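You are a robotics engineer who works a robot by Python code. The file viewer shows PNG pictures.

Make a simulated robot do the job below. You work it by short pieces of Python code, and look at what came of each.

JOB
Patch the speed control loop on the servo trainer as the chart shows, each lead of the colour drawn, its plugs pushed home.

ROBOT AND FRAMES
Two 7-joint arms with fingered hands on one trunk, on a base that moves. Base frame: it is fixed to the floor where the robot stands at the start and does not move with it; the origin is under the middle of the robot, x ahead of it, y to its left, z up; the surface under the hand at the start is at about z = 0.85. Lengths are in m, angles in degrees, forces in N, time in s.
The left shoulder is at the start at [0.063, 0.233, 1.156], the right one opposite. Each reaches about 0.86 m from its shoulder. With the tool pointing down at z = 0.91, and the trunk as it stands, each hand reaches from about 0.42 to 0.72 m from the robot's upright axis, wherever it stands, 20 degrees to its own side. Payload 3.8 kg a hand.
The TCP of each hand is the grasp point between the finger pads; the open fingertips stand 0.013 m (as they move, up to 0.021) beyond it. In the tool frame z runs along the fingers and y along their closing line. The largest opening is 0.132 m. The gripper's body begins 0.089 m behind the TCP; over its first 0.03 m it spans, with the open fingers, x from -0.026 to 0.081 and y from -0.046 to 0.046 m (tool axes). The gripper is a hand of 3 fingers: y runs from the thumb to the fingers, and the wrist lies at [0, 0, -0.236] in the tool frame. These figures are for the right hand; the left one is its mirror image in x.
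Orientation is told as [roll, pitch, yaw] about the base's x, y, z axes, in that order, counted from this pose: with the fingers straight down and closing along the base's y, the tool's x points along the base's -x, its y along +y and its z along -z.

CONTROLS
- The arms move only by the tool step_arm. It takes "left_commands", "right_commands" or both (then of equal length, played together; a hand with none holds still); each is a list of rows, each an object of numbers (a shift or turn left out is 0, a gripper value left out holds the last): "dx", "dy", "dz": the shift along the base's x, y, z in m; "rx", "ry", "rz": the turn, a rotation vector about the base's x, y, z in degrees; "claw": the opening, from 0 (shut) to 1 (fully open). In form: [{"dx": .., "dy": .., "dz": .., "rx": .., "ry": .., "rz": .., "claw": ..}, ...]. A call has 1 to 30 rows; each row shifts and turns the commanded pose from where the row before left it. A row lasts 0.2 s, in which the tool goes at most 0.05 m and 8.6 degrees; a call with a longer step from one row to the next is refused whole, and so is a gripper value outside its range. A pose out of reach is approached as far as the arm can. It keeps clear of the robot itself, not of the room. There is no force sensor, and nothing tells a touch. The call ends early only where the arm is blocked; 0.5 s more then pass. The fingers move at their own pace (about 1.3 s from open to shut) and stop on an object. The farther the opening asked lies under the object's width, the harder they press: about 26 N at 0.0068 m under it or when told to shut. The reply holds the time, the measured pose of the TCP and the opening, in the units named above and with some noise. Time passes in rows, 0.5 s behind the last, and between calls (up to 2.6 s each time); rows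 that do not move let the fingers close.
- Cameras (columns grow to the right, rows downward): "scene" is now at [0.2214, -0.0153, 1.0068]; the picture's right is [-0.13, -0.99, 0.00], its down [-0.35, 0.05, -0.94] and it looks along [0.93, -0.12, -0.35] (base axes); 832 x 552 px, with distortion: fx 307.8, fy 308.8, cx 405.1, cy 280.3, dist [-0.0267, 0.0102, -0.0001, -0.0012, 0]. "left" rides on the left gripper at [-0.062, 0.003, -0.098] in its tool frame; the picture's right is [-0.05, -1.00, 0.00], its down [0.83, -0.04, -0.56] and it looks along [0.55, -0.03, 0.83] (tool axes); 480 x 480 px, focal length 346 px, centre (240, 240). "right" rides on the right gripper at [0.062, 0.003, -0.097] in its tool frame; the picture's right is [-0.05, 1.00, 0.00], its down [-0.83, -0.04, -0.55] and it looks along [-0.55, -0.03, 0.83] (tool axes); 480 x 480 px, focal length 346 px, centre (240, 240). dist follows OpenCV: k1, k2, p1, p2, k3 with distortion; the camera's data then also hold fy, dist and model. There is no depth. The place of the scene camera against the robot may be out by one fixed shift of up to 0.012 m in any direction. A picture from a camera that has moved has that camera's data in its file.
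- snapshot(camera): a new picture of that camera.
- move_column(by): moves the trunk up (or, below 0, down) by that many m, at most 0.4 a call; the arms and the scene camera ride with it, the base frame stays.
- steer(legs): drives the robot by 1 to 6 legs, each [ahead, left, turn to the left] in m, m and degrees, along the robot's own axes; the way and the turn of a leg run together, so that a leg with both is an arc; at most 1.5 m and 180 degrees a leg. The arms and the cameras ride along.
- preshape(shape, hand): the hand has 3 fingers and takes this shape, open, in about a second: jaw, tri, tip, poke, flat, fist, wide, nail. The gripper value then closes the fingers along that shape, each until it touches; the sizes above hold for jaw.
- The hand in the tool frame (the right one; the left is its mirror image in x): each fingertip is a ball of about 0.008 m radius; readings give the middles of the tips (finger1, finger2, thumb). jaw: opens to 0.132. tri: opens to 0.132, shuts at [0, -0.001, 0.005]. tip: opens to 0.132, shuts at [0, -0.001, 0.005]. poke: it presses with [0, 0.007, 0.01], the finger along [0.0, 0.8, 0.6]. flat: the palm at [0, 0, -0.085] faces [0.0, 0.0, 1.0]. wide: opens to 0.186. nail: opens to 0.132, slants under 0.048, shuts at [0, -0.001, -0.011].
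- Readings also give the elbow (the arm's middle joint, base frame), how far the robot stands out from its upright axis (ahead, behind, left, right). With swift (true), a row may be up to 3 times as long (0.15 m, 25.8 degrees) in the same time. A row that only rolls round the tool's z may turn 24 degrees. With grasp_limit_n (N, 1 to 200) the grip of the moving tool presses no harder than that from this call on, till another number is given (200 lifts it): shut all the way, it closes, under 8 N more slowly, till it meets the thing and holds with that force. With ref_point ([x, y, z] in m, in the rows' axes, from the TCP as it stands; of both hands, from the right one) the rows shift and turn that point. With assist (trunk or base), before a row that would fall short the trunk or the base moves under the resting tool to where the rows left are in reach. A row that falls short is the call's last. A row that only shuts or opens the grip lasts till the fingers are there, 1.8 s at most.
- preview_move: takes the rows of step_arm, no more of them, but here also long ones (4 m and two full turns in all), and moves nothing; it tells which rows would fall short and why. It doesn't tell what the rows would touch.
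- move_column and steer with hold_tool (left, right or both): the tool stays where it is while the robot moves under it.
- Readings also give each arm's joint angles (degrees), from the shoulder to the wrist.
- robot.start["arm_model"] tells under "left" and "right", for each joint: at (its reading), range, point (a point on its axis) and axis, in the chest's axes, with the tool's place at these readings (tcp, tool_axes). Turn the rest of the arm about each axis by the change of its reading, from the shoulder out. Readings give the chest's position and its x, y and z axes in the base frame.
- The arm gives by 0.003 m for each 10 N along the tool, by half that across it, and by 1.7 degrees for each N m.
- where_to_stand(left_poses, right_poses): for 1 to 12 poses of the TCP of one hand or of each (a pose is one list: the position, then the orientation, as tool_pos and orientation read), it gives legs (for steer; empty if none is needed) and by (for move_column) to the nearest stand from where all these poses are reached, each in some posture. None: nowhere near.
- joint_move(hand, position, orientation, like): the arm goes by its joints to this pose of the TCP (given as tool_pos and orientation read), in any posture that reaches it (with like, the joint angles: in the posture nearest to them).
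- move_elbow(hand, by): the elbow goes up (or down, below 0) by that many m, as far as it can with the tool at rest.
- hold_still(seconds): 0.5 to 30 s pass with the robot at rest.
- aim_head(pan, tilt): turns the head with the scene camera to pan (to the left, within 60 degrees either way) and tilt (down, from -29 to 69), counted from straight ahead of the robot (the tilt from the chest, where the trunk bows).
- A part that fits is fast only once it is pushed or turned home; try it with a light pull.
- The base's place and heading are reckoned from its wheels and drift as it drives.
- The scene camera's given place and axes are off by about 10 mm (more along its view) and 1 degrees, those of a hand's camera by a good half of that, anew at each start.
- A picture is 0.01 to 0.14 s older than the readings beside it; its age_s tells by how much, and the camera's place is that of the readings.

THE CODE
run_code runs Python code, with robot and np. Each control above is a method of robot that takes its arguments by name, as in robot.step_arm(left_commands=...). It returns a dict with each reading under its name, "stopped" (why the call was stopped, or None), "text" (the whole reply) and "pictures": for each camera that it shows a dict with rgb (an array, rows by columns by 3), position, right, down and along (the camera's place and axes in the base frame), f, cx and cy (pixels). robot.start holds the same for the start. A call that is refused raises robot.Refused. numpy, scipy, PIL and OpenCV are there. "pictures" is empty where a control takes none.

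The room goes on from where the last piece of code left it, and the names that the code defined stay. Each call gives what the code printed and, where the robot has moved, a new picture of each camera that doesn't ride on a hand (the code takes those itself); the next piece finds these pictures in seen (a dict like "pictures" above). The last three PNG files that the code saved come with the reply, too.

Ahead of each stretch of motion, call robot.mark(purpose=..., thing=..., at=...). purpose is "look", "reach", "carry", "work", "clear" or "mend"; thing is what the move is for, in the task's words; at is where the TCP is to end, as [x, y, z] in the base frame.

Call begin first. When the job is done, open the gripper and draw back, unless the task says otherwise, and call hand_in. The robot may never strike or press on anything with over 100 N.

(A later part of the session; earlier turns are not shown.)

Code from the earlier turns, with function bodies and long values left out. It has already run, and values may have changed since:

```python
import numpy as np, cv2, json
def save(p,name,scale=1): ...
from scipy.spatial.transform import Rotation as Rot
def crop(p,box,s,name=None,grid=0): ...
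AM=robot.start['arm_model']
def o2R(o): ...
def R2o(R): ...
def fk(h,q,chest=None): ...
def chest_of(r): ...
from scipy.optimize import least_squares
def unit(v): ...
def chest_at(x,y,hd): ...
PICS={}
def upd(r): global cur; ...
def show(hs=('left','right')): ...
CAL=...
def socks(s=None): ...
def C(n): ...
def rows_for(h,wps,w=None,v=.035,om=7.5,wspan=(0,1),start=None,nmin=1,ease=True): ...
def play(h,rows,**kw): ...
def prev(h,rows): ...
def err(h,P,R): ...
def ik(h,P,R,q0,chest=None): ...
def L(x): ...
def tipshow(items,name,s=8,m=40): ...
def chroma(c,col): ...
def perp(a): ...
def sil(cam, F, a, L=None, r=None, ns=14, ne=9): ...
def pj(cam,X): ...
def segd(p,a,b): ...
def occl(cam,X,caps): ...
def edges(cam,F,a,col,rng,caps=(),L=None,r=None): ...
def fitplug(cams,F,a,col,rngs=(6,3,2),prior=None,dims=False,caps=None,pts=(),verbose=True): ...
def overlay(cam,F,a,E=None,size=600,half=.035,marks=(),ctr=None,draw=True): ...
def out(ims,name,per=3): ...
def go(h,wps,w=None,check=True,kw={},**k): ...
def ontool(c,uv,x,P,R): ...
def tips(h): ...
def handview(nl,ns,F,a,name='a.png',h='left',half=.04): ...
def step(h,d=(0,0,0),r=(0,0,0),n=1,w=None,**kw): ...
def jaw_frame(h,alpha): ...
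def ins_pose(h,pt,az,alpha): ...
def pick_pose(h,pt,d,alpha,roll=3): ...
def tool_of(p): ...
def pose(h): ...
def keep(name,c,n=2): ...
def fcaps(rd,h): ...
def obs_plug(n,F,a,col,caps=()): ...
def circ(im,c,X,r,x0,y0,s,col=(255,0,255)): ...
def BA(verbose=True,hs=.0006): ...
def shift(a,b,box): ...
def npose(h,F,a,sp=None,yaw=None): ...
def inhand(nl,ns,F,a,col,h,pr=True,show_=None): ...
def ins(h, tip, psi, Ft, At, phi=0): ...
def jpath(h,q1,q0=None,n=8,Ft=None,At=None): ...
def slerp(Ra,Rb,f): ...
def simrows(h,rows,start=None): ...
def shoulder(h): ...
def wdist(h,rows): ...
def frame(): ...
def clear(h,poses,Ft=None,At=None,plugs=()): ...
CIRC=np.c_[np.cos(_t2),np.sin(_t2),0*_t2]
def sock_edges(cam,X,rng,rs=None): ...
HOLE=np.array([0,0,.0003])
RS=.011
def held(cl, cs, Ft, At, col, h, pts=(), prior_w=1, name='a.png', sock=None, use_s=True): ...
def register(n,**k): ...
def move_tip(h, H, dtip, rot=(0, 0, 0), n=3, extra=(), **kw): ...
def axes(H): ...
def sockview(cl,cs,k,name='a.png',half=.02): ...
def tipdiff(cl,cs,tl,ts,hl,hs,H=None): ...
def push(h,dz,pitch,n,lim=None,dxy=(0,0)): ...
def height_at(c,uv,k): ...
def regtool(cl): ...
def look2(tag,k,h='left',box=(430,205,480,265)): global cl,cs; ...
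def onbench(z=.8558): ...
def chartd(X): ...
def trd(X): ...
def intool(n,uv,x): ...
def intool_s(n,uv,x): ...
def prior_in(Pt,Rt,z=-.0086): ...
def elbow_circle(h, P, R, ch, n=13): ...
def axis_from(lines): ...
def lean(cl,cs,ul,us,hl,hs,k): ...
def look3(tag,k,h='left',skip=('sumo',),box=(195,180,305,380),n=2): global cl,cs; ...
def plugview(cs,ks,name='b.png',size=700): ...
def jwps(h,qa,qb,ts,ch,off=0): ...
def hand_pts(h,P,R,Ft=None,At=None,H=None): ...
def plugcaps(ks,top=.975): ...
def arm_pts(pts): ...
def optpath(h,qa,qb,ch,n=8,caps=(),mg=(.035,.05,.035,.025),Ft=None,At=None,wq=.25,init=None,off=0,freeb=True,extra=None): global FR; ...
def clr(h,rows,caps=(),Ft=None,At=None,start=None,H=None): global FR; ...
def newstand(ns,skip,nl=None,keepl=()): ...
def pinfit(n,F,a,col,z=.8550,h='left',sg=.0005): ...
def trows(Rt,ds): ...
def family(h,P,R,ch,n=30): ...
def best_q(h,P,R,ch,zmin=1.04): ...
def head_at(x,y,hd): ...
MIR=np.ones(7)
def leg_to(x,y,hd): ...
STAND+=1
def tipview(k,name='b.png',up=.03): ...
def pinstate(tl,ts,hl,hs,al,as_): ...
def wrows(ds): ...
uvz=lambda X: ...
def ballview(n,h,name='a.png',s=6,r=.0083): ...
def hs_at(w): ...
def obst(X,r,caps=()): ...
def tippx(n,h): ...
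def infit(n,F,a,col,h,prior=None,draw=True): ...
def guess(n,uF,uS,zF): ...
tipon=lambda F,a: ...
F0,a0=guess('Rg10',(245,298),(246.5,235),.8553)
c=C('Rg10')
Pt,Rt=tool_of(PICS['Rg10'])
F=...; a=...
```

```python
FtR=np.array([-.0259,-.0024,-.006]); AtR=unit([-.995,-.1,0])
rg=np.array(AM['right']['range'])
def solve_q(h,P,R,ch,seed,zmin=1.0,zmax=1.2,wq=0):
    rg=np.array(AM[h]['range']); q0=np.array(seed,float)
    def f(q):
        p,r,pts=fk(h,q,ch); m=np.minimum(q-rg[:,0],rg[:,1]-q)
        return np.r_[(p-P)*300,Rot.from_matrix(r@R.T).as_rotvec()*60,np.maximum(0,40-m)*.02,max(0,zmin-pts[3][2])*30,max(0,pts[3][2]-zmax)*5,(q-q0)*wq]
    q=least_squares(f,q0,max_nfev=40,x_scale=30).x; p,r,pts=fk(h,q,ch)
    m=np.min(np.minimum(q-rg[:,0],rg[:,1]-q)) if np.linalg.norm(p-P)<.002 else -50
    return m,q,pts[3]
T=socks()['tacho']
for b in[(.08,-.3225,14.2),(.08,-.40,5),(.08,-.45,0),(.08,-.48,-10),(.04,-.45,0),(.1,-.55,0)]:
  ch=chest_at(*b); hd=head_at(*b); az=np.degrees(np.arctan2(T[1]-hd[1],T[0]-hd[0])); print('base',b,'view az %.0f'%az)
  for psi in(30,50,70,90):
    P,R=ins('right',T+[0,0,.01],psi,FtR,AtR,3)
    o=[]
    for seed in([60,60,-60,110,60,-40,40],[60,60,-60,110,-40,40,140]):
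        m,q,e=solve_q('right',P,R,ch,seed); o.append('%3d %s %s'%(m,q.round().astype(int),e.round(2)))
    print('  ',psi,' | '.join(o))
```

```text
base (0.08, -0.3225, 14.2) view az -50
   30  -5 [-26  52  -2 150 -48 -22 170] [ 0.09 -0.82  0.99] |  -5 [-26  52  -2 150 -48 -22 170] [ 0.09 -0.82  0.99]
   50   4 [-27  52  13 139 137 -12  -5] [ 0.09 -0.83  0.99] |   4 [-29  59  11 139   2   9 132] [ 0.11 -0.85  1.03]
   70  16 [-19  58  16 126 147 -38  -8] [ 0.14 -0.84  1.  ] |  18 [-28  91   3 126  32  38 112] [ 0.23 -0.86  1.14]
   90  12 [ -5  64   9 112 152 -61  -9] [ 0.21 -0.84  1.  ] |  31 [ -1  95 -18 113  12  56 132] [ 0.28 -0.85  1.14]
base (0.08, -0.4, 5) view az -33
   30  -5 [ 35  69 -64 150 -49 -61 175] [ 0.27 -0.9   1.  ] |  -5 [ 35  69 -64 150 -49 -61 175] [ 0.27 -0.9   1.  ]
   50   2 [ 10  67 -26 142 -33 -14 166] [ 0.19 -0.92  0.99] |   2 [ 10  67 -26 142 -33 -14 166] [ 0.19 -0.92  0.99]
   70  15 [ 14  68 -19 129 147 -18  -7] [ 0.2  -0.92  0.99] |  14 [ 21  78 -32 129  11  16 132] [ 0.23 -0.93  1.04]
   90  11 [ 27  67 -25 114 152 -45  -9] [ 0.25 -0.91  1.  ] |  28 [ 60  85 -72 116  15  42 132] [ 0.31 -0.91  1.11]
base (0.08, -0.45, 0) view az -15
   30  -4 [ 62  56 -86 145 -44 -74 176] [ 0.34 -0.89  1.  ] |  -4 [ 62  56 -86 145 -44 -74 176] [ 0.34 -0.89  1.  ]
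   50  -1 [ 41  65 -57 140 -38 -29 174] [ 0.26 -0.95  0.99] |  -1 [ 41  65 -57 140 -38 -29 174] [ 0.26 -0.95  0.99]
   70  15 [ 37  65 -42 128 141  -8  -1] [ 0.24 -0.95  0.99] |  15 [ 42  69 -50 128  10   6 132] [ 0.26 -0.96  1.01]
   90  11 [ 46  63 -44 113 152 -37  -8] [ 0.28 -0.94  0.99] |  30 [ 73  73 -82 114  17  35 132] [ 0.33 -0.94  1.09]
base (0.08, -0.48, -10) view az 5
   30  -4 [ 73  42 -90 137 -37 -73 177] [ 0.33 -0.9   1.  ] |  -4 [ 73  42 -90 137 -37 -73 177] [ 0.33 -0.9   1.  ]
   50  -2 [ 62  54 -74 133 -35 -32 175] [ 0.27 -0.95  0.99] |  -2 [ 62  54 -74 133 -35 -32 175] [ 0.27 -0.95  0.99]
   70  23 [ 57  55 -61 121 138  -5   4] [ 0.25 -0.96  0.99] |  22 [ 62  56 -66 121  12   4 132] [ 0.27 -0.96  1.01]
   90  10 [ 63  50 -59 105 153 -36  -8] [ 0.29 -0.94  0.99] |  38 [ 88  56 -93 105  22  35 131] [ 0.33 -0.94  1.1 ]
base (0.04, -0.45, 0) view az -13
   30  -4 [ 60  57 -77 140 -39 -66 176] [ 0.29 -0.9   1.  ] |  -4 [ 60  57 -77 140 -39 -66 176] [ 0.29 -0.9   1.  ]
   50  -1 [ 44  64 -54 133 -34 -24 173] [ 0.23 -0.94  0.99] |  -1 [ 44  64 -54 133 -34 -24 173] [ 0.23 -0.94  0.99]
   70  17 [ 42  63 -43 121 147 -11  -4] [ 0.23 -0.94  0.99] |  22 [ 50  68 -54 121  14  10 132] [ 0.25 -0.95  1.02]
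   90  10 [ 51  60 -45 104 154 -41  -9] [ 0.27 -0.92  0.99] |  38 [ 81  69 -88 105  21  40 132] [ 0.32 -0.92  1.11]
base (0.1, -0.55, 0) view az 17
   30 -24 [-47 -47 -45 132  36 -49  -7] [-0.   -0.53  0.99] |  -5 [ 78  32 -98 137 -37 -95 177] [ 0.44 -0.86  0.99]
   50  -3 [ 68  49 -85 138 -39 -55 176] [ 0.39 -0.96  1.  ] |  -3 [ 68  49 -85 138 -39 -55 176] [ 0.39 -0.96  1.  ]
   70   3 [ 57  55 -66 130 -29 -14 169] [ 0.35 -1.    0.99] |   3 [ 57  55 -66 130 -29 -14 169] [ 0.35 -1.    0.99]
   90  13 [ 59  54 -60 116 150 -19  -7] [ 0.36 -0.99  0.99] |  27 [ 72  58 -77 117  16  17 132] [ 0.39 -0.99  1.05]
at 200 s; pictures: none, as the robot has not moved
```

```python
S=socks()
def sols(h,P,R,ch,seeds,zmin=1.03,zmax=1.2):
    o=[]
    for seed in seeds:
        m,q,e=solve_q(h,P,R,ch,seed,zmin,zmax,wq=.0005); o.append('%3d %s %s'%(m,q.round().astype(int),e.round(2)))
    return ' | '.join(o)
ab=np.array([-.62,-.78,0])
for b in[(.10,-.36,0),(.10,-.42,0),(.10,-.46,0),(.10,-.46,10),(.10,-.46,-10),(.10,-.54,-10)]:
  ch=chest_at(*b); hd=head_at(*b); print('base',b,'view az',[int(np.degrees(np.arctan2(S[k][1]-hd[1],S[k][0]-hd[0]))) for k in('tacho','pio','drive')])
  P,R=npose('right',np.array([.485,-.8,.8558]),ab,.022); print('   pick ',sols('right',P,R,ch,[[60,50,-60,100,-90,85,-150],[30,50,-30,100,-90,85,165],[60,50,-60,100,90,-85,30]]))
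  for k,psi in(('tacho',90),('pio',90),('drive',90),('drive',105)):
    P,R=ins('right',S[k]+[0,0,.01],psi,FtR,AtR,3)
    print('  ',k,psi,sols('right',P,R,ch,[[70,70,-70,100,15,40,132],[70,70,-70,100,-150,-40,-60]]))
```

```text
base (0.1, -0.36, 0) view az [-40, -6, -24]
   pick   31 [  46   97  -38  112  -88   76 -116] [ 0.24 -0.91  1.17] | -71 [ 76 101 -73 113 -84  69 243] [ 0.24 -0.9   1.2 ] |  31 [ 46  97 -38 112  92 -76  64] [ 0.24 -0.91  1.17]
   tacho 90  30 [ 67  85 -80 114  14  48 132] [ 0.3  -0.89  1.13] |  15 [  97   83 -119  113 -148  -54  -65] [ 0.34 -0.86  1.18]
   pio 90  39 [ 88  63 -94  95  25  44 132] [ 0.41 -0.8   1.11] |  28 [ 102   60 -116   95 -135  -51  -62] [ 0.43 -0.77  1.16]
   drive 90  39 [  90   70 -103   89   26   59  132] [ 0.39 -0.82  1.14] |  20 [ 101   68 -120   88 -143  -64  -56] [ 0.41 -0.8   1.17]
   drive 105  34 [  95   60 -109   72   21   79  137] [ 0.43 -0.78  1.13] |  14 [ 102   58 -123   72 -149  -82  -49] [ 0.44 -0.76  1.16]
base (0.1, -0.42, 0) view az [-26, 6, -13]
   pick   25 [  63   94  -54  119  -90   77 -105] [ 0.27 -0.96  1.17] | -83 [ 51  90 -38 118 -92  82 255] [ 0.26 -0.96  1.14] |  25 [ 63  94 -54 119  90 -77  75] [ 0.27 -0.96  1.17]
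   tacho 90  27 [ 69  78 -79 117  15  37 132] [ 0.33 -0.93  1.1 ] |  24 [  98   76 -117  117 -140  -46  -71] [ 0.37 -0.9   1.17]
   pio 90  39 [ 87  56 -90  95  26  36 132] [ 0.43 -0.83  1.09] |  33 [ 102   53 -113   94 -130  -45  -65] [ 0.45 -0.8   1.15]
   drive 90  39 [ 90  65 -98  92  26  50 132] [ 0.4  -0.87  1.12] |  25 [ 102   62 -118   91 -138  -57  -59] [ 0.42 -0.84  1.16]
   drive 105  35 [  97   56 -109   75   24   72  136] [ 0.44 -0.81  1.13] |  18 [ 105   52 -123   75 -145  -76  -51] [ 0.45 -0.79  1.16]
base (0.1, -0.46, 0) view az [-13, 14, -5]
   pick   22 [ 75  90 -65 122 -91  76 -97] [ 0.29 -0.99  1.17] | -87 [  41   69  -16  120 -104  104  259] [ 0.28 -0.98  1.03] |  22 [ 75  90 -65 122  89 -76  83] [ 0.29 -0.99  1.17]
   tacho 90  26 [ 70  73 -78 118  15  31 132] [ 0.35 -0.95  1.09] |  26 [  97   71 -114  118 -133  -41  -76] [ 0.39 -0.92  1.16]
   pio 90  39 [ 88  50 -89  93  26  32 132] [ 0.44 -0.84  1.08] |  36 [ 102   48 -110   93 -127  -41  -67] [ 0.46 -0.81  1.14]
   drive 90  39 [ 89  61 -95  93  26  45 132] [ 0.42 -0.89  1.11] |  28 [ 103   58 -116   92 -135  -52  -61] [ 0.44 -0.86  1.16]
   drive 105  36 [  99   52 -109   75   26   68  136] [ 0.45 -0.83  1.13] |  21 [ 106   48 -123   75 -143  -72  -51] [ 0.46 -0.81  1.16]
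base (0.1, -0.46, 10) view az [-24, 6, -13]
   pick   17 [ 17  99  -9 127 -90  76 -96] [ 0.29 -0.99  1.17] | -91 [ 14  93  -3 126 -93  82 263] [ 0.29 -0.99  1.14] |  17 [ 17  99  -9 127  90 -76  84] [ 0.29 -0.99  1.17]
   tacho 90  19 [ 44  82 -56 125  12  28 133] [ 0.35 -0.96  1.08] |  18 [  89   84 -111  125 -133  -40  -82] [ 0.41 -0.92  1.16]
   pio 90  39 [ 75  63 -77 103  22  26 132] [ 0.46 -0.86  1.07] |  39 [  96   62 -107  103 -125  -38  -74] [ 0.49 -0.82  1.14]
   drive 90  39 [ 74  75 -82 102  22  41 132] [ 0.43 -0.91  1.11] |  28 [  97   73 -114  102 -135  -49  -66] [ 0.46 -0.87  1.17]
   drive 105  39 [  94   68 -106   87   25   63  132] [ 0.47 -0.85  1.14] |  19 [ 103   65 -121   87 -145  -67  -55] [ 0.49 -0.83  1.17]
base (0.1, -0.46, -10) view az [0, 21, 2]
   pick   30 [  94   76  -82  113  -90   75 -100] [ 0.28 -0.98  1.17] | -84 [  59   61  -33  112 -106  105  256] [ 0.27 -0.96  1.03] |  30 [ 94  76 -82 113  91 -75  80] [ 0.28 -0.98  1.17]
   tacho 90  34 [ 85  60 -91 109  19  35 132] [ 0.33 -0.94  1.09] |  30 [ 104   57 -116  109 -134  -44  -71] [ 0.37 -0.91  1.16]
   pio 90  39 [ 97  36 -98  81  31  40 132] [ 0.42 -0.81  1.1 ] |  33 [ 107   33 -113   81 -129  -47  -60] [ 0.43 -0.79  1.14]
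   drive 90  39 [  99   46 -105   81   32   52  132] [ 0.4  -0.86  1.12] |  28 [ 106   43 -118   81 -135  -57  -56] [ 0.41 -0.84  1.15]
   drive 105  32 [ 102   35 -111   60   26   75  140] [ 0.43 -0.81  1.12] |  22 [ 107   32 -123   60 -142  -78  -46] [ 0.43 -0.79  1.14]
base (0.1, -0.54, -10) view az [25, 34, 17]
   pick   28 [100  66 -86 115 -90  75 -86] [ 0.33 -1.02  1.17] | -97 [  68   53  -43  115 -106  105  269] [ 0.32 -1.01  1.03] |  28 [100  66 -86 115  90 -75  94] [ 0.33 -1.02  1.17]
   tacho 90  35 [ 84  49 -87 108  19  24 132] [ 0.37 -0.97  1.06] |  35 [ 101   47 -109  108 -126  -35  -76] [ 0.4  -0.94  1.14]
   pio 90  39 [ 98  24 -96  75  33  35 132] [ 0.43 -0.83  1.09] |  37 [ 107   22 -110   75 -126  -41  -60] [ 0.44 -0.81  1.13]
   drive 90  39 [  99   37 -101   79   33   43  132] [ 0.42 -0.9   1.11] |  32 [ 107   34 -114   79 -130  -50  -58] [ 0.43 -0.87  1.14]
   drive 105  32 [ 104   26 -111   58   31   69  140] [ 0.44 -0.83  1.11] |  25 [ 108   23 -122   58 -138  -72  -45] [ 0.44 -0.82  1.13]
at 200 s; pictures: none, as the robot has not moved
```

```python
B1=(.085,-.42,7); ch=chest_at(*B1); hd=head_at(*B1); print('view az',[int(np.degrees(np.arctan2(S[k][1]-hd[1],S[k][0]-hd[0]))) for k in('tacho','pio','drive')])
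P,R=npose('right',np.array([.485,-.8,.8558]),ab,.022); print('   pick ',sols('right',P,R,ch,[[60,50,-60,100,-90,85,-150]]))
for k,psi in(('tacho',85),('tacho',95),('pio',90),('drive',90)):
    P,R=ins('right',S[k]+[0,0,.016],psi,FtR,AtR,3)
    print('  ',k,psi,sols('right',P,R,ch,[[70,70,-70,100,15,40,132],[70,70,-70,100,-150,-40,-60]]))
# pose after the lift, and after the ride
P1=np.array([.695,-.315,.925]); R1=o2R([0,0,25]); q1=ik('right',P1,R1,cur['right_joint angles']); print(q1.round())
P2,R2,_=fk('right',q1,ch); print(P2,R2o(R2))
Pf,Rf=ins('right',S['tacho']+[0,0,.03],90,FtR,AtR,3); m,qf,e=solve_q('right',Pf,Rf,ch,[70,70,-70,100,15,40,132],1.08,1.14)
caps=plugcaps(['pii','sumo','summ'],.99)+[(np.array([.585,-.36,.98]),np.array([.49,-.365,.905]),.006)]
wps,Q=optpath('right',q1,qf,ch,caps=caps,Ft=FtR,At=AtR,mg=(.025,.05,.035,.025))
for p,r in wps: print(p.round(3),'pin',(r@AtR).round(2),'fingers',r[:,2].round(2))
```

```text
view az [-30, 0, -17]
   pick   24 [  28   98  -20  119  -89   76 -105] [ 0.26 -0.96  1.17]
   tacho 85  20 [ 43  85 -54 123  14  31 133] [ 0.31 -0.94  1.09] |  20 [  90   87 -112  123 -134  -42  -78] [ 0.36 -0.91  1.17]
   tacho 95  28 [ 66  85 -77 116  15  44 132] [ 0.35 -0.92  1.12] |  18 [  97   83 -118  116 -145  -50  -67] [ 0.38 -0.89  1.18]
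   pio 90  39 [ 82  64 -86  99  25  35 132] [ 0.43 -0.83  1.1 ] |  34 [ 100   62 -112   99 -130  -44  -66] [ 0.46 -0.8   1.16]
   drive 90  39 [ 84  75 -93  95  25  50 132] [ 0.41 -0.87  1.13] |  24 [ 100   72 -117   95 -139  -56  -60] [ 0.43 -0.84  1.17]
[101.  45. -70.  70. -90.  92. 126.]
[ 0.6936 -0.4857  0.9229] [ 0.021   0.1163 17.656 ]
[100.  50. -71.  71. -77.  89. 132.] [ 0.666 -0.486  0.929] elb [ 0.49 -0.73  1.15]
[ 98.  55. -72.  74. -64.  85. 138.] [ 0.639 -0.486  0.934] elb [ 0.48 -0.76  1.15]
[ 95.  61. -73.  79. -51.  80. 144.] [ 0.612 -0.485  0.94 ] elb [ 0.46 -0.79  1.15]
[ 90.  67. -74.  85. -40.  72. 148.] [ 0.586 -0.485  0.946] elb [ 0.44 -0.83  1.14]
[ 85.  73. -74.  93. -28.  63. 149.] [ 0.56  -0.484  0.953] elb [ 0.41 -0.86  1.14]
[ 77.  79. -73. 102. -15.  54. 148.] [ 0.534 -0.484  0.958] elb [ 0.39 -0.89  1.13]
[ 68.  84. -71. 111.  -1.  45. 143.] [ 0.508 -0.483  0.963] elb [ 0.36 -0.91  1.13]
[ 56.  87. -66. 121.  16.  37. 133.] [ 0.483 -0.481  0.968] elb [ 0.33 -0.93  1.12]
[ 0.666 -0.486  0.929] pin [ 0.99  0.05 -0.14] fingers [-0.15  0.16 -0.98]
[ 0.639 -0.486  0.934] pin [ 0.95 -0.09 -0.3 ] fingers [-0.26  0.32 -0.91]
[ 0.612 -0.485  0.94 ] pin [ 0.86 -0.19 -0.47] fingers [-0.33  0.5  -0.8 ]
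[ 0.586 -0.485  0.946] pin [ 0.73 -0.25 -0.64] fingers [-0.35  0.66 -0.66]
[ 0.56  -0.484  0.953] pin [ 0.57 -0.26 -0.78] fingers [-0.33  0.8  -0.51]
[ 0.534 -0.484  0.958] pin [ 0.38 -0.23 -0.89] fingers [-0.26  0.9  -0.34]
[ 0.508 -0.483  0.963] pin [ 0.19 -0.16 -0.97] fingers [-0.14  0.97 -0.18]
[ 0.483 -0.481  0.968] pin [ 0.   -0.05 -1.  ] fingers [-0.    1.   -0.05]
at 200 s; pictures: none, as the robot has not moved
```

```python
robot.mark(purpose='carry',thing="green lead's second plug",at=[.695,-.315,.925])
r=play('right',[dict(dz=-.0015),dict(claw=0)],grasp_limit_n=5); show(['right'])
r=play('right',[dict(dz=.006,dy=-.001),dict(dz=.009,dy=-.003,dx=-.001)]); show(['right'])
keep('Rg11','right',1)
cc=C('Rg11'); crop(cc,(195,185,305,340),6,'a.png',10); print(tool_of(PICS['Rg11'])[0])
```

```text
t 201.2 stopped None base [0.08, -0.3225, 14.2] chest [0.0976, -0.3198, 1.1385] head [4.9, 25.0]
right [0.724, -0.2891, 0.8505] [0.2, -0.1, 54.4] w 0.0058 q [97.6, 34.6, -72.8, 52.9, -93.2, 85.0, 88.6] elb [0.5211, -0.5098, 1.1139] 
   tips [[0.0124, 0.0098, -0.0112], [-0.0123, 0.0107, -0.0116], [-0.0007, -0.0119, -0.012]]
t 202.1 stopped None base [0.08, -0.3225, 14.2] chest [0.0978, -0.3197, 1.1385] head [4.9, 25.0]
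right [0.7211, -0.2927, 0.8629] [0.2, -0.1, 54.4] w 0.0058 q [98.4, 36.1, -72.4, 54.7, -92.7, 86.3, 89.2] elb [0.5216, -0.5135, 1.1226] 
   tips [[0.0124, 0.0098, -0.0112], [-0.0123, 0.0107, -0.0116], [-0.0007, -0.0119, -0.012]]
[ 0.7211 -0.2909  0.8639]
at 202 s; pictures: scene, a.png
```

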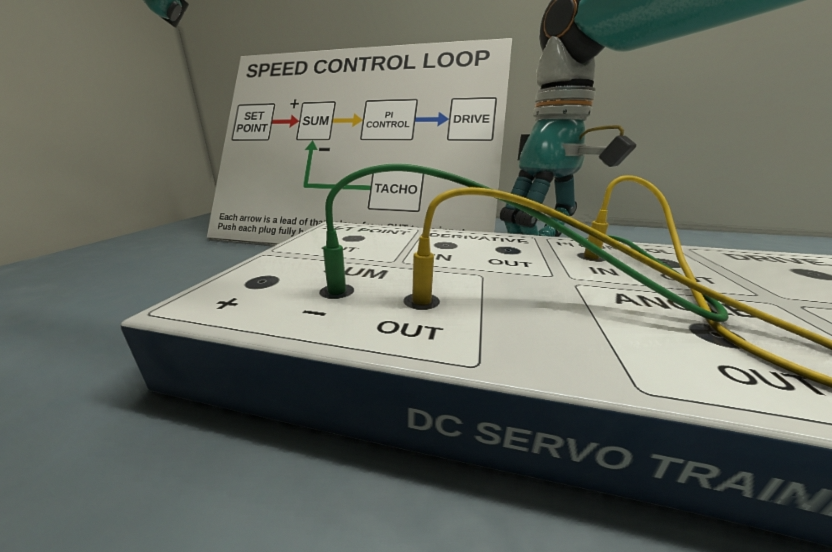

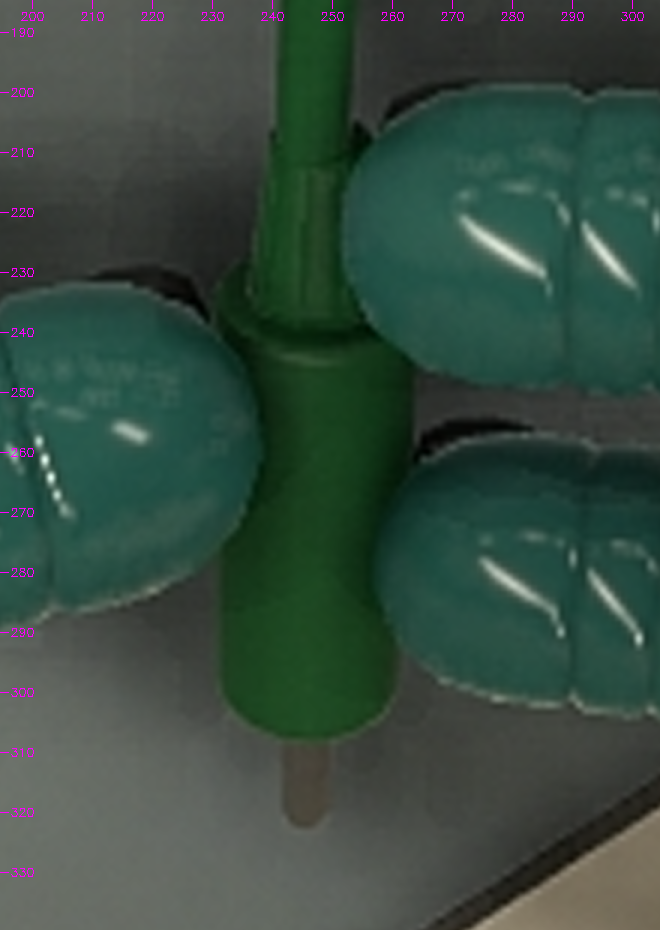

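```python
wps=[(np.array([.712,-.308,.888]),o2R([0,0,46])),(np.array([.695,-.320,.922]),o2R([0,0,22]))]
rows=rows_for('right',wps,v=.022,om=7)
clr('right',rows,caps,FtR,AtR,H=hs_at(.006)); prev('right',rows)
r=play('right',[dict(claw=0)]+rows,grasp_limit_n=10); show(['right'])
keep('Rg12','right',1); save(PICS['Rg12'],'a.png',2)
```

```text
clear trainer/bench/chart/plugs
 [[27 31 33 36 40 43 44]
 [23 37 48 58 66 71 73]
 [13 24 29 34 37 38 38]
 [69 59 52 48 46 44 43]]
7 rows: every row is in reach
right fingertips at the last pose, as now bent (base frame): [[0.681, -0.317, 0.934], [0.703, -0.307, 0.934], [0.7, -0.333, 0.935]]
t 204.1 stopped None base [0.08, -0.3224, 14.2] chest [0.0978, -0.3197, 1.1385] head [4.9, 25.0]
right [0.6965, -0.3229, 0.9242] [0.0, -0.2, 22.0] w 0.0041 q [100.2, 46.4, -69.9, 71.1, -90.3, 91.5, 128.6] elb [0.5255, -0.5658, 1.1516] 
   tips [[0.0124, 0.0083, -0.0115], [-0.0121, 0.0107, -0.0103], [-0.0007, -0.0119, -0.012]]
at 204 s; pictures: scene, a.png
```

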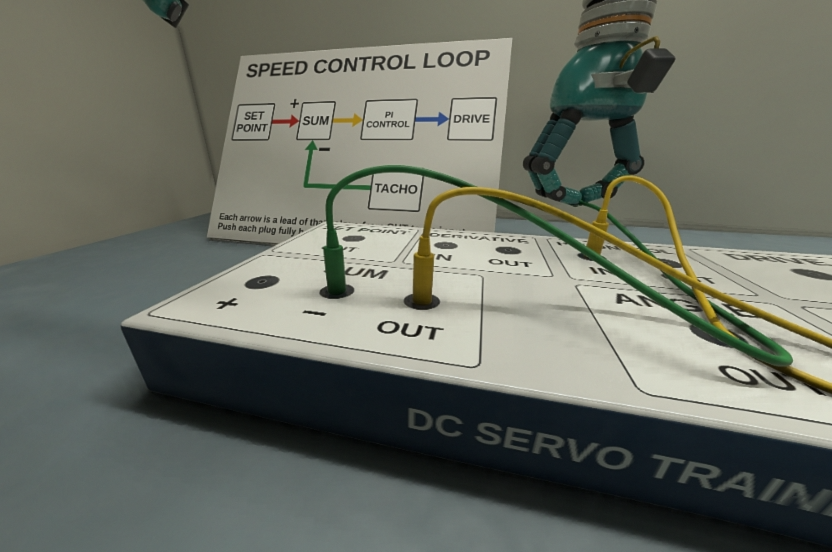

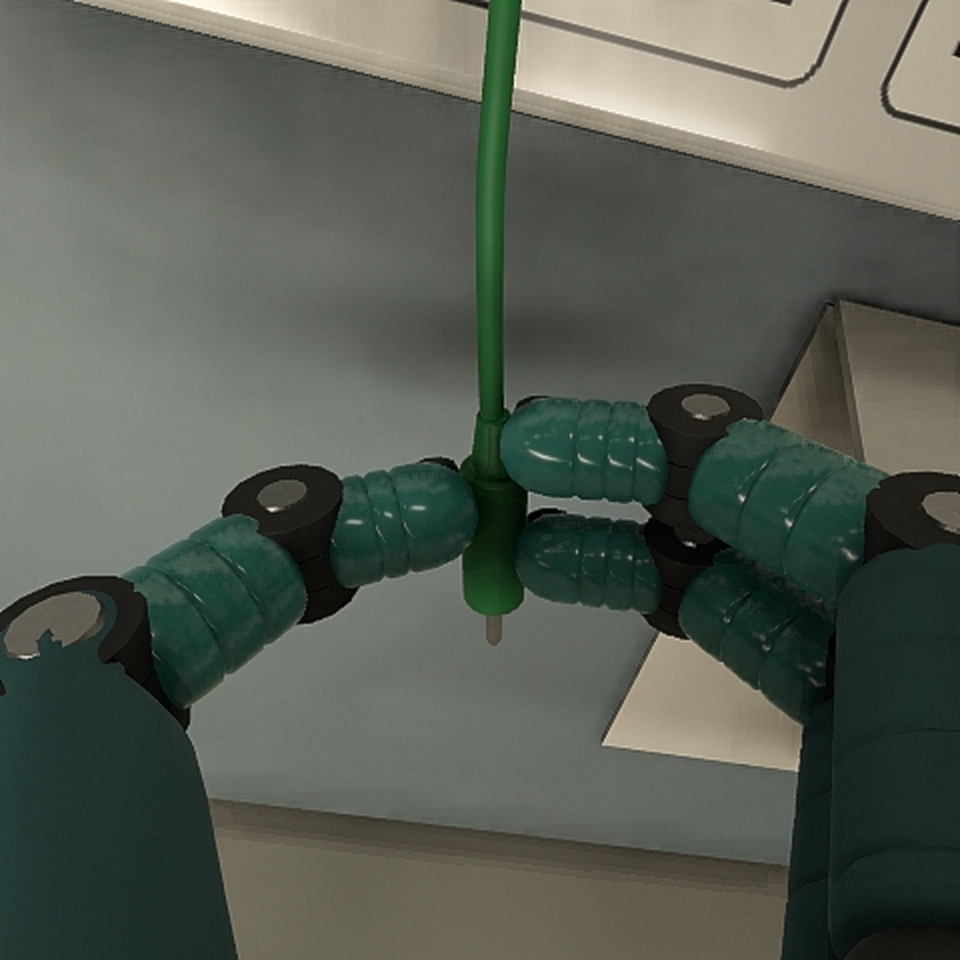

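```python
robot.mark(purpose='carry',thing="green lead's second plug",at=[.695,-.49,.923])
leg=leg_to(*B1); print(leg)
r=upd(robot.steer(legs=[leg])); show()
r=upd(robot.aim_head(pan=-25,tilt=27))
STAND+=1
keep('S5a','scene',3); keep('L5a','left',2); keep('R5a','right',1)
out([PICS['L5a']['rgb'],PICS['R5a']['rgb']],'a.png')
```

```text
[-0.013038975074053705, -0.09685424683006007, -7.199999999999999]
t 205.9 stopped None base [0.0851, -0.4221, 6.9] chest [0.1029, -0.4199, 1.1391] head [4.9, 25.0]
left [0.4718, -0.2338, 1.0597] [1.7, -48.4, -67.9] w 0.021 q [56.0, 88.6, -18.9, 130.1, -65.1, 54.7, -109.0] elb [0.1956, 0.1354, 1.149] 
   tips [[-0.0127, 0.0195, -0.0113], [0.0119, 0.0195, -0.0109], [-0.0004, -0.0206, -0.0121]]
right [0.6963, -0.4998, 0.9237] [0.0, -0.1, 14.6] w 0.0041 q [100.2, 46.4, -69.9, 71.0, -90.2, 91.5, 128.5] elb [0.4943, -0.7181, 1.15] 
   tips [[0.0124, 0.0083, -0.0115], [-0.0121, 0.0107, -0.0103], [-0.0007, -0.0119, -0.012]]
at 207 s; pictures: scene, a.png
```

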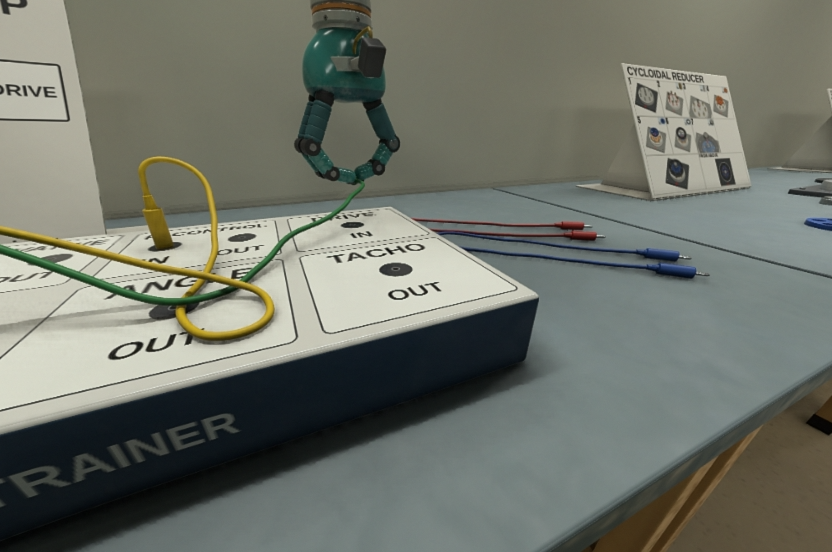

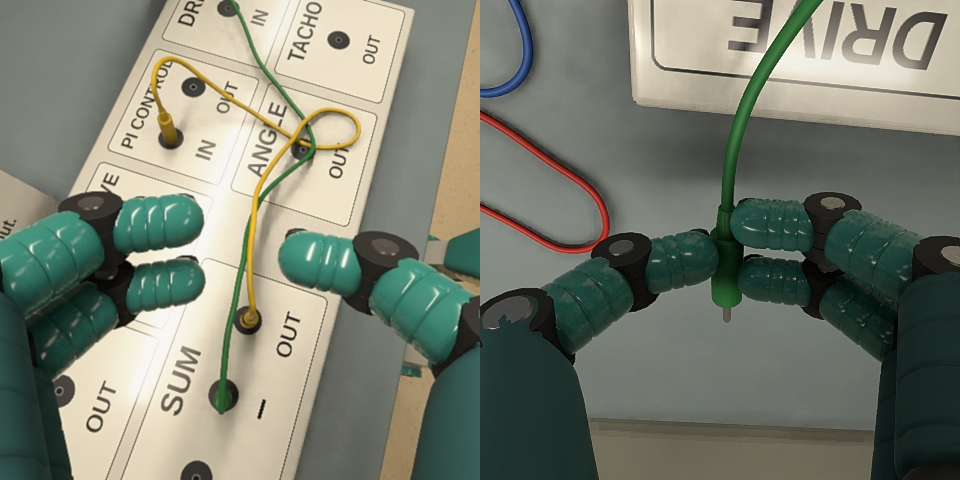

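```python
CAL['stand'][STAND]=CAL['stand'][STAND-1].copy()
newstand('S5a',['summ','sumo','pii','angle','dero','sump','setp','deri'],'L5a',['tacho','pio'])
S=socks(); print({k:v.round(4) for k,v in S.items()})
def sockcheck(n,ks,name='a.png',size=400):
    c=C(n); ims=[]
    for k in ks:
        uv=pj(c,S[k])[0]; m=25; s=8; b=(int(uv[0])-m,int(uv[1])-m); im=crop(c,b+(b[0]+2*m,b[1]+2*m),s,None,10)
        for q in pj(c,np.vstack([S[k]+RS*CIRC[::2],S[k]])): cv2.circle(im,(int((q[0]-b[0]+.5)*s),int((q[1]-b[1]+.5)*s)),1,(0,255,255),-1)
        ims.append(im)
    return ims
out(sockcheck('S5a',['tacho','pio','drive'])+sockcheck('L5a',['tacho','pio','drive']),'a.png')
```

```text
S5a tacho [395.34 269.09] d 4.0 a 0.99
S5a pio [241.54 237.26] d 3.9 a 0.96
S5a drive [351.99 224.52] d 3.2 a 0.96
L5a tacho [338.2   39.76] d 3.6 a 0.95
stands {0: array([0., 0., 0.]), 1: array([ 2.1, -0.7,  1.1]), 2: array([ 1.7, -1.6, -0.2]), 3: array([ 2.1, -3.3, -3.2]), 4: array([1.6, 1.2, 1.8]), 5: array([ 2. , -1.8,  1.4])}
{'sump': array([ 0.4422, -0.1021,  0.8985]), 'summ': array([ 0.4481, -0.1579,  0.8985]), 'sumo': array([ 0.4539, -0.2137,  0.8985]), 'angle': array([ 0.4701, -0.3675,  0.8985]), 'tacho': array([ 0.4832, -0.4924,  0.8985]), 'setp': array([ 0.5572, -0.1109,  0.8985]), 'deri': array([ 0.567 , -0.2027,  0.8985]), 'dero': array([ 0.5729, -0.2587,  0.8985]), 'pii': array([ 0.5799, -0.3276,  0.8985]), 'pio': array([ 0.5859, -0.3835,  0.8985]), 'drive': array([ 0.5962, -0.4804,  0.8985])}
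at 207 s; pictures: a.png
```

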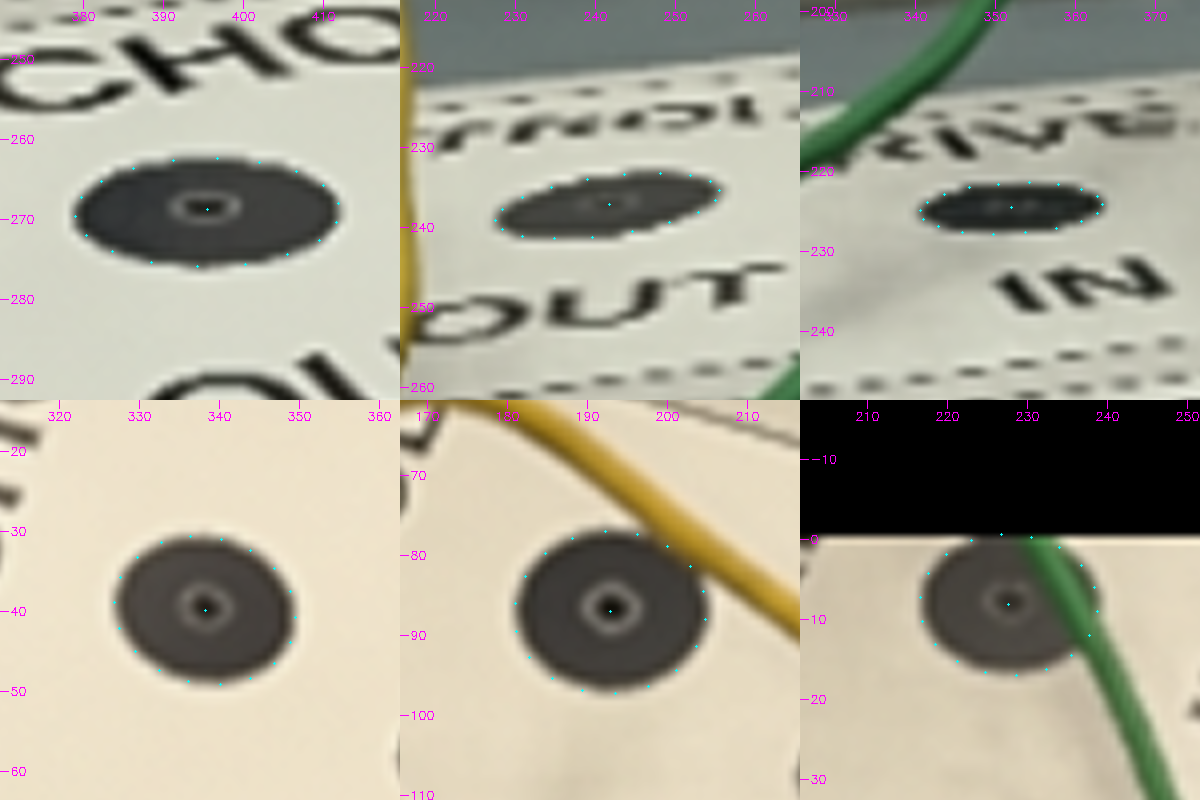

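```python
FtR=np.array([-.0259,-.0016,-.0055]); AtR=unit([-.998,-.06,.02])
ch=chest_of(cur); q1=np.array(cur['right_joint angles']); P,R=pose('right'); off=P-fk('right',q1,ch)[0]; print(off)
Pf,Rf=ins('right',S['tacho']+[0,0,.018],92,FtR,AtR,2); m,qf,e=solve_q('right',Pf-off,Rf,ch,[70,70,-70,100,15,40,132],1.08,1.14); print(m,qf,R2o(Rf))
Pu=Pf+[0.004,0,.014]
m,qu,e=solve_q('right',Pu-off,Rf,ch,qf,1.08,1.14)
caps=plugcaps(['pii','sumo','summ'],.99)+[(np.array([.585,-.37,.98]),np.array([.49,-.375,.905]),.006)]
wps,Q=optpath('right',q1,qu,ch,caps=caps,Ft=FtR,At=AtR,mg=(.022,.05,.035,.025),off=off)
rows=rows_for('right',wps+[(Pf,Rf)],v=.028,om=7)
clr('right',rows,caps,FtR,AtR,H=hs_at(.006)); prev('right',rows)
```

```text
[ 0.0007 -0.0007 -0.0006]
25.187030834665208 [ 62.3054  85.6191 -74.6318 118.813   17.4427  39.6465 132.3739] [ 47.5143  85.3393 -40.3911]
[100.  51. -72.  72. -76.  89. 135.] [ 0.668 -0.498  0.928] elb [ 0.49 -0.74  1.16]
[ 99.  56. -74.  74. -63.  85. 140.] [ 0.642 -0.497  0.934] elb [ 0.48 -0.77  1.16]
[ 97.  61. -76.  78. -50.  79. 145.] [ 0.615 -0.495  0.939] elb [ 0.46 -0.8   1.16]
[ 93.  67. -78.  84. -37.  72. 148.] [ 0.589 -0.493  0.945] elb [ 0.44 -0.83  1.16]
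[ 89.  73. -80.  92. -25.  64. 149.] [ 0.563 -0.491  0.951] elb [ 0.42 -0.86  1.15]
[ 83.  78. -80. 100. -12.  55. 148.] [ 0.538 -0.49   0.957] elb [ 0.4  -0.89  1.15]
[ 76.  83. -80. 110.   2.  47. 142.] [ 0.512 -0.487  0.963] elb [ 0.37 -0.91  1.14]
[ 66.  87. -77. 119.  19.  40. 133.] [ 0.487 -0.485  0.97 ] elb [ 0.34 -0.93  1.13]
clear trainer/bench/chart/plugs
 [[ 34  34  33  32  27  26  25  24  23  23  23  23  23  23  24  26  28  31  27  17]
 [ 74  74  75  75  75  74  73  73  72  72  71  71  72  72  73  74  77  79  75  66]
 [205 209 214 219 225 231 238 245 252 258 263 268 274 280 286 292 298 305 308 306]
 [ 99  96  94  93  94  95  96  95  95  96  98 100 103 106 109 112 111 110 109 108]]
20 rows: every row is in reach
right fingertips at the last pose, as now bent (base frame): [[0.492, -0.494, 0.969], [0.495, -0.495, 0.945], [0.471, -0.497, 0.955]]
at 207 s; pictures: scene
```

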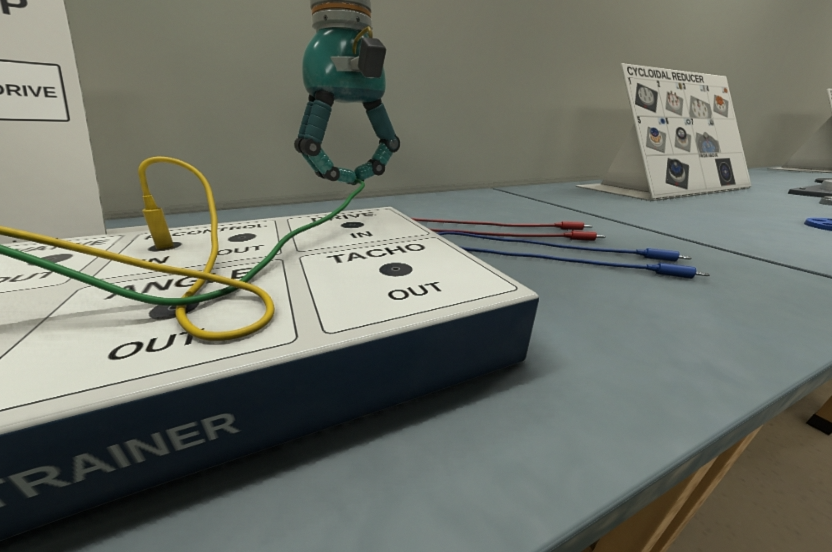

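```python
robot.mark(purpose='carry',thing="green lead's second plug to TACHO OUT",at=L(Pf))
r=play('right',rows[:12]); show(['right'])
keep('Rg13','right',1); save(PICS['Rg13'],'a.png',2)
```

```text
t 210.1 stopped None base [0.0851, -0.4223, 6.9] chest [0.1028, -0.4197, 1.1391] head [-25.1, 27.0]
right [0.5611, -0.4891, 0.9519] [38.0, 50.4, -20.9] w 0.0036 q [68.7, 66.6, -48.4, 91.3, -42.8, 72.4, 163.6] elb [0.408, -0.8638, 1.0786] 
   tips [[0.0124, 0.0083, -0.0115], [-0.0121, 0.0107, -0.0103], [-0.0007, -0.0119, -0.012]]
at 210 s; pictures: scene, a.png
```

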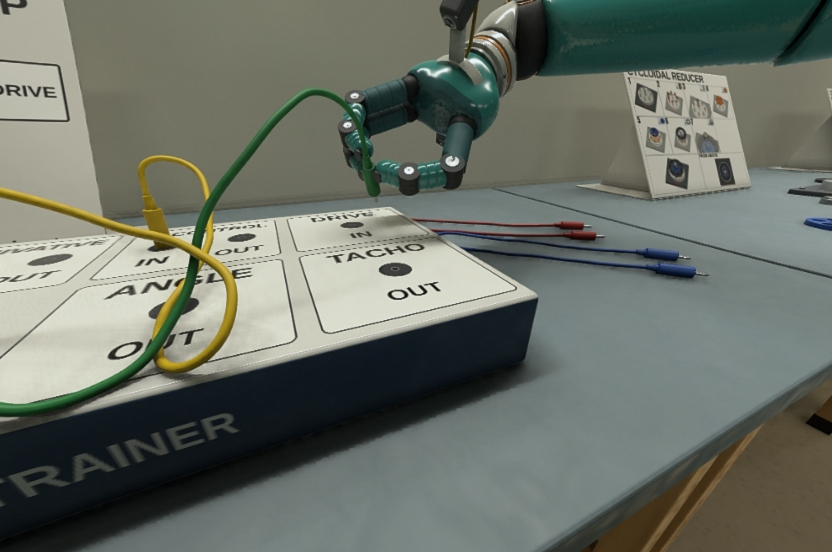

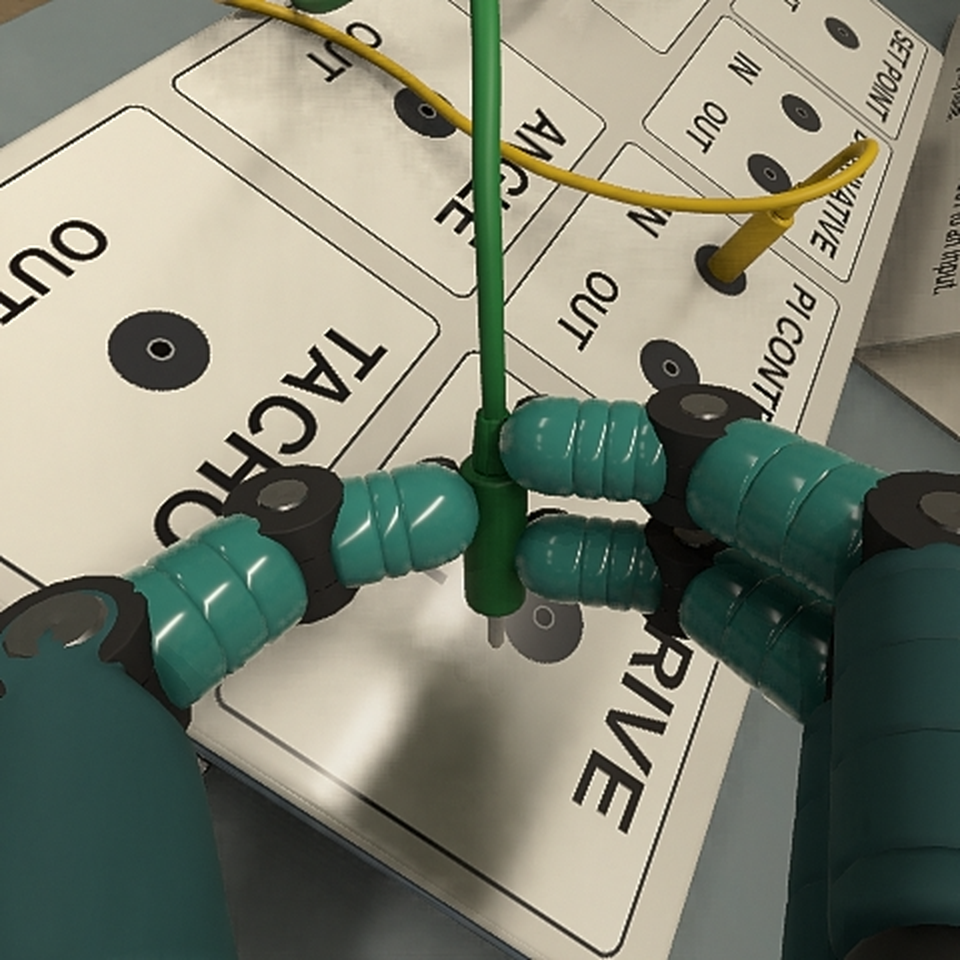

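```python
prev('right',rows[12:])
r=play('right',rows[12:]); show(['right']); err('right',Pf,Rf)
look3('t1','tacho','right',skip=('sumo','summ','pii','angle'),box=(195,200,305,400))
tipview('tacho')
```

```text
8 rows: every row is in reach
right fingertips at the last pose, as now bent (base frame): [[0.492, -0.494, 0.969], [0.495, -0.495, 0.945], [0.471, -0.497, 0.955]]
t 212.1 stopped None base [0.0851, -0.4223, 6.9] chest [0.1031, -0.4196, 1.1386] head [-25.1, 27.0]
right [0.483, -0.4846, 0.9548] [47.4, 85.4, -40.4] w 0.0036 q [39.7, 79.0, -44.8, 117.8, -5.2, 38.5, 153.9] elb [0.307, -0.9381, 1.0606] 
   tips [[0.0124, 0.0083, -0.0115], [-0.0121, 0.0107, -0.0103], [-0.0007, -0.0119, -0.012]]
err mm [ 1.   0.1 -0.5] deg [-0.02 -0.14  0.2 ]
tool [ 0.4839 -0.4827  0.9544] pitch 3.17 roll 3.38
hole px [243.5 350.5] [395.6 267.4] home shoulder px [395.  223.3]
hole px [243.5 350.5]
hole px [395.6 267.4]
at 212 s; pictures: scene, a.png, b.png
```

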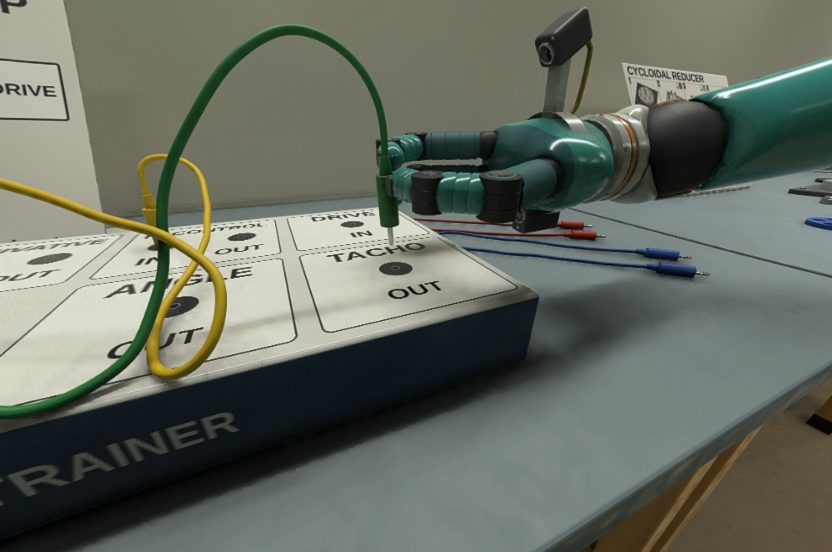

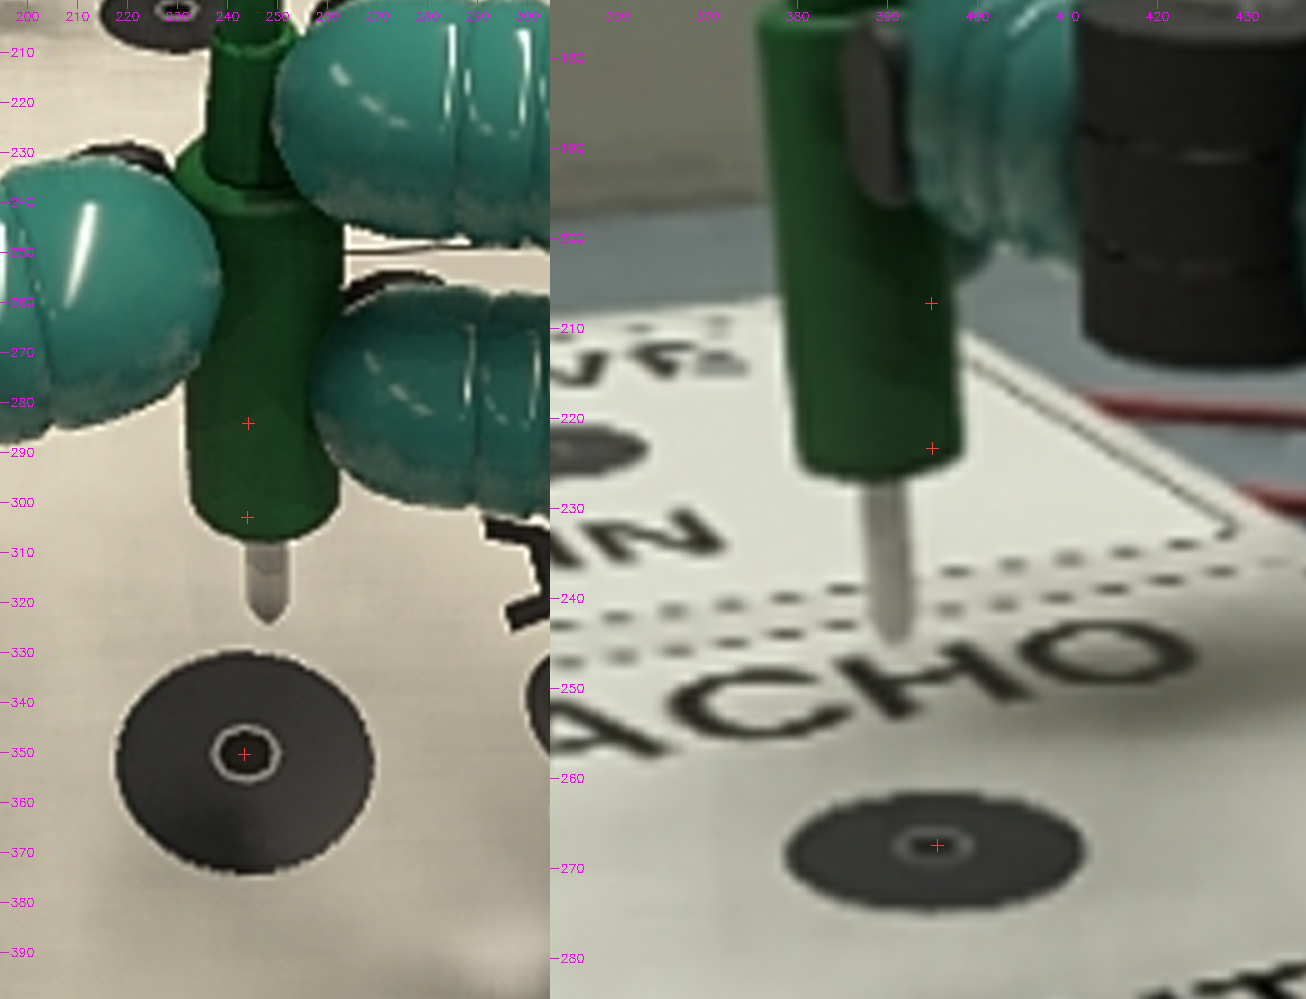

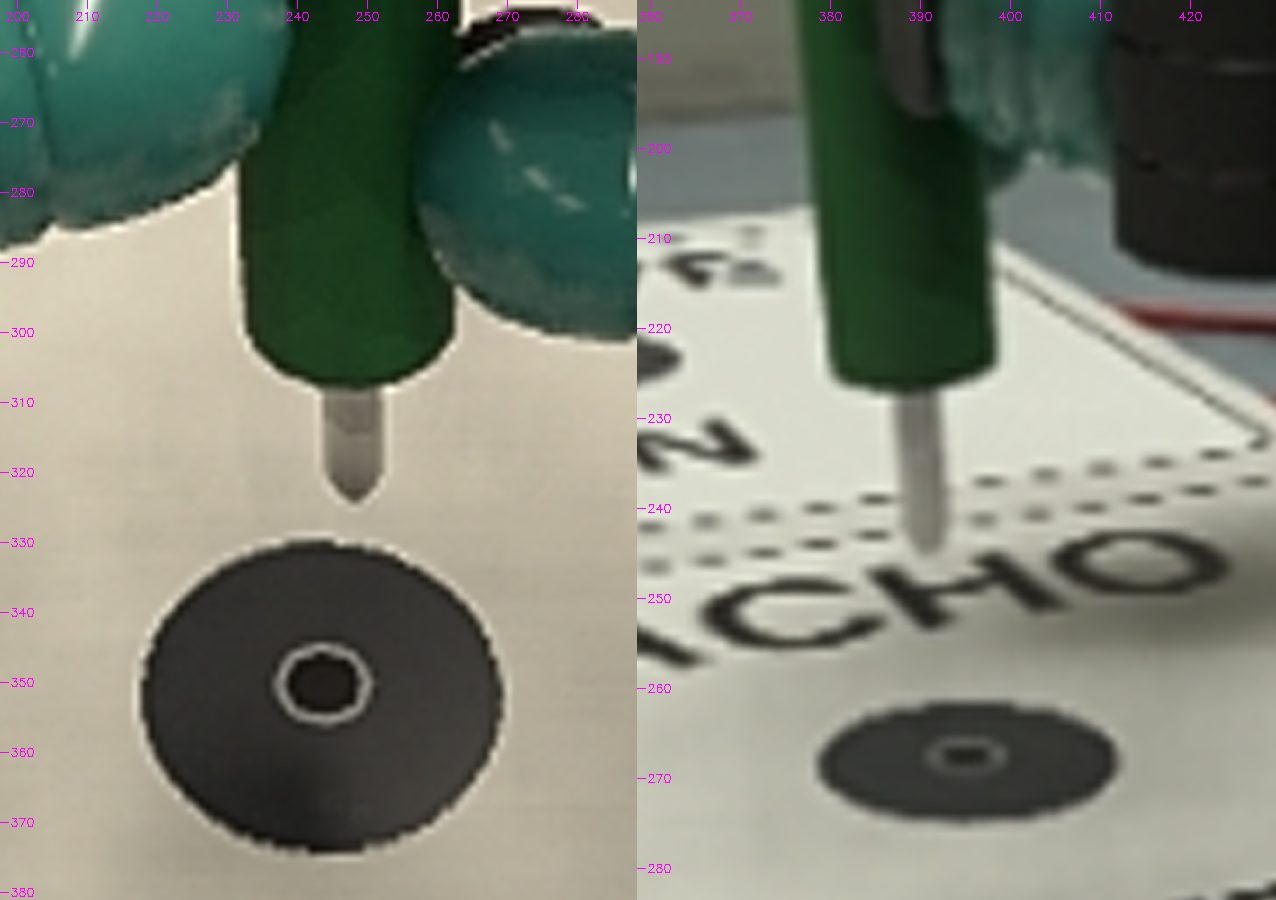

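```python
st_=pinstate((248.2,319.8),(390.8,242.5),(243.9,350.3),(395.1,267.5),(246.6,234),(385.4,177)); fw,sd=st_['fw'],st_['sd']
```

```text
tip-hole mm [ 1.53  2.32 15.6 ] res [-0.1  0.2 -0.1 -0.1] hole vs model [ 483.4 -492.1  898.7]
tip: fwd 2.27 left -1.61 up 15.60 mm | pin points fwd -4.0 left -1.5 deg | hand pitch 3.2 roll 3.4
in tool: tip [-38.7  -1.6  -5. ] a [-0.999 -0.032 -0.015] axis at x=0 [ 0.  -0.3 -4.4] F dist 26.7
at 212 s; pictures: none, as the robot has not moved
```

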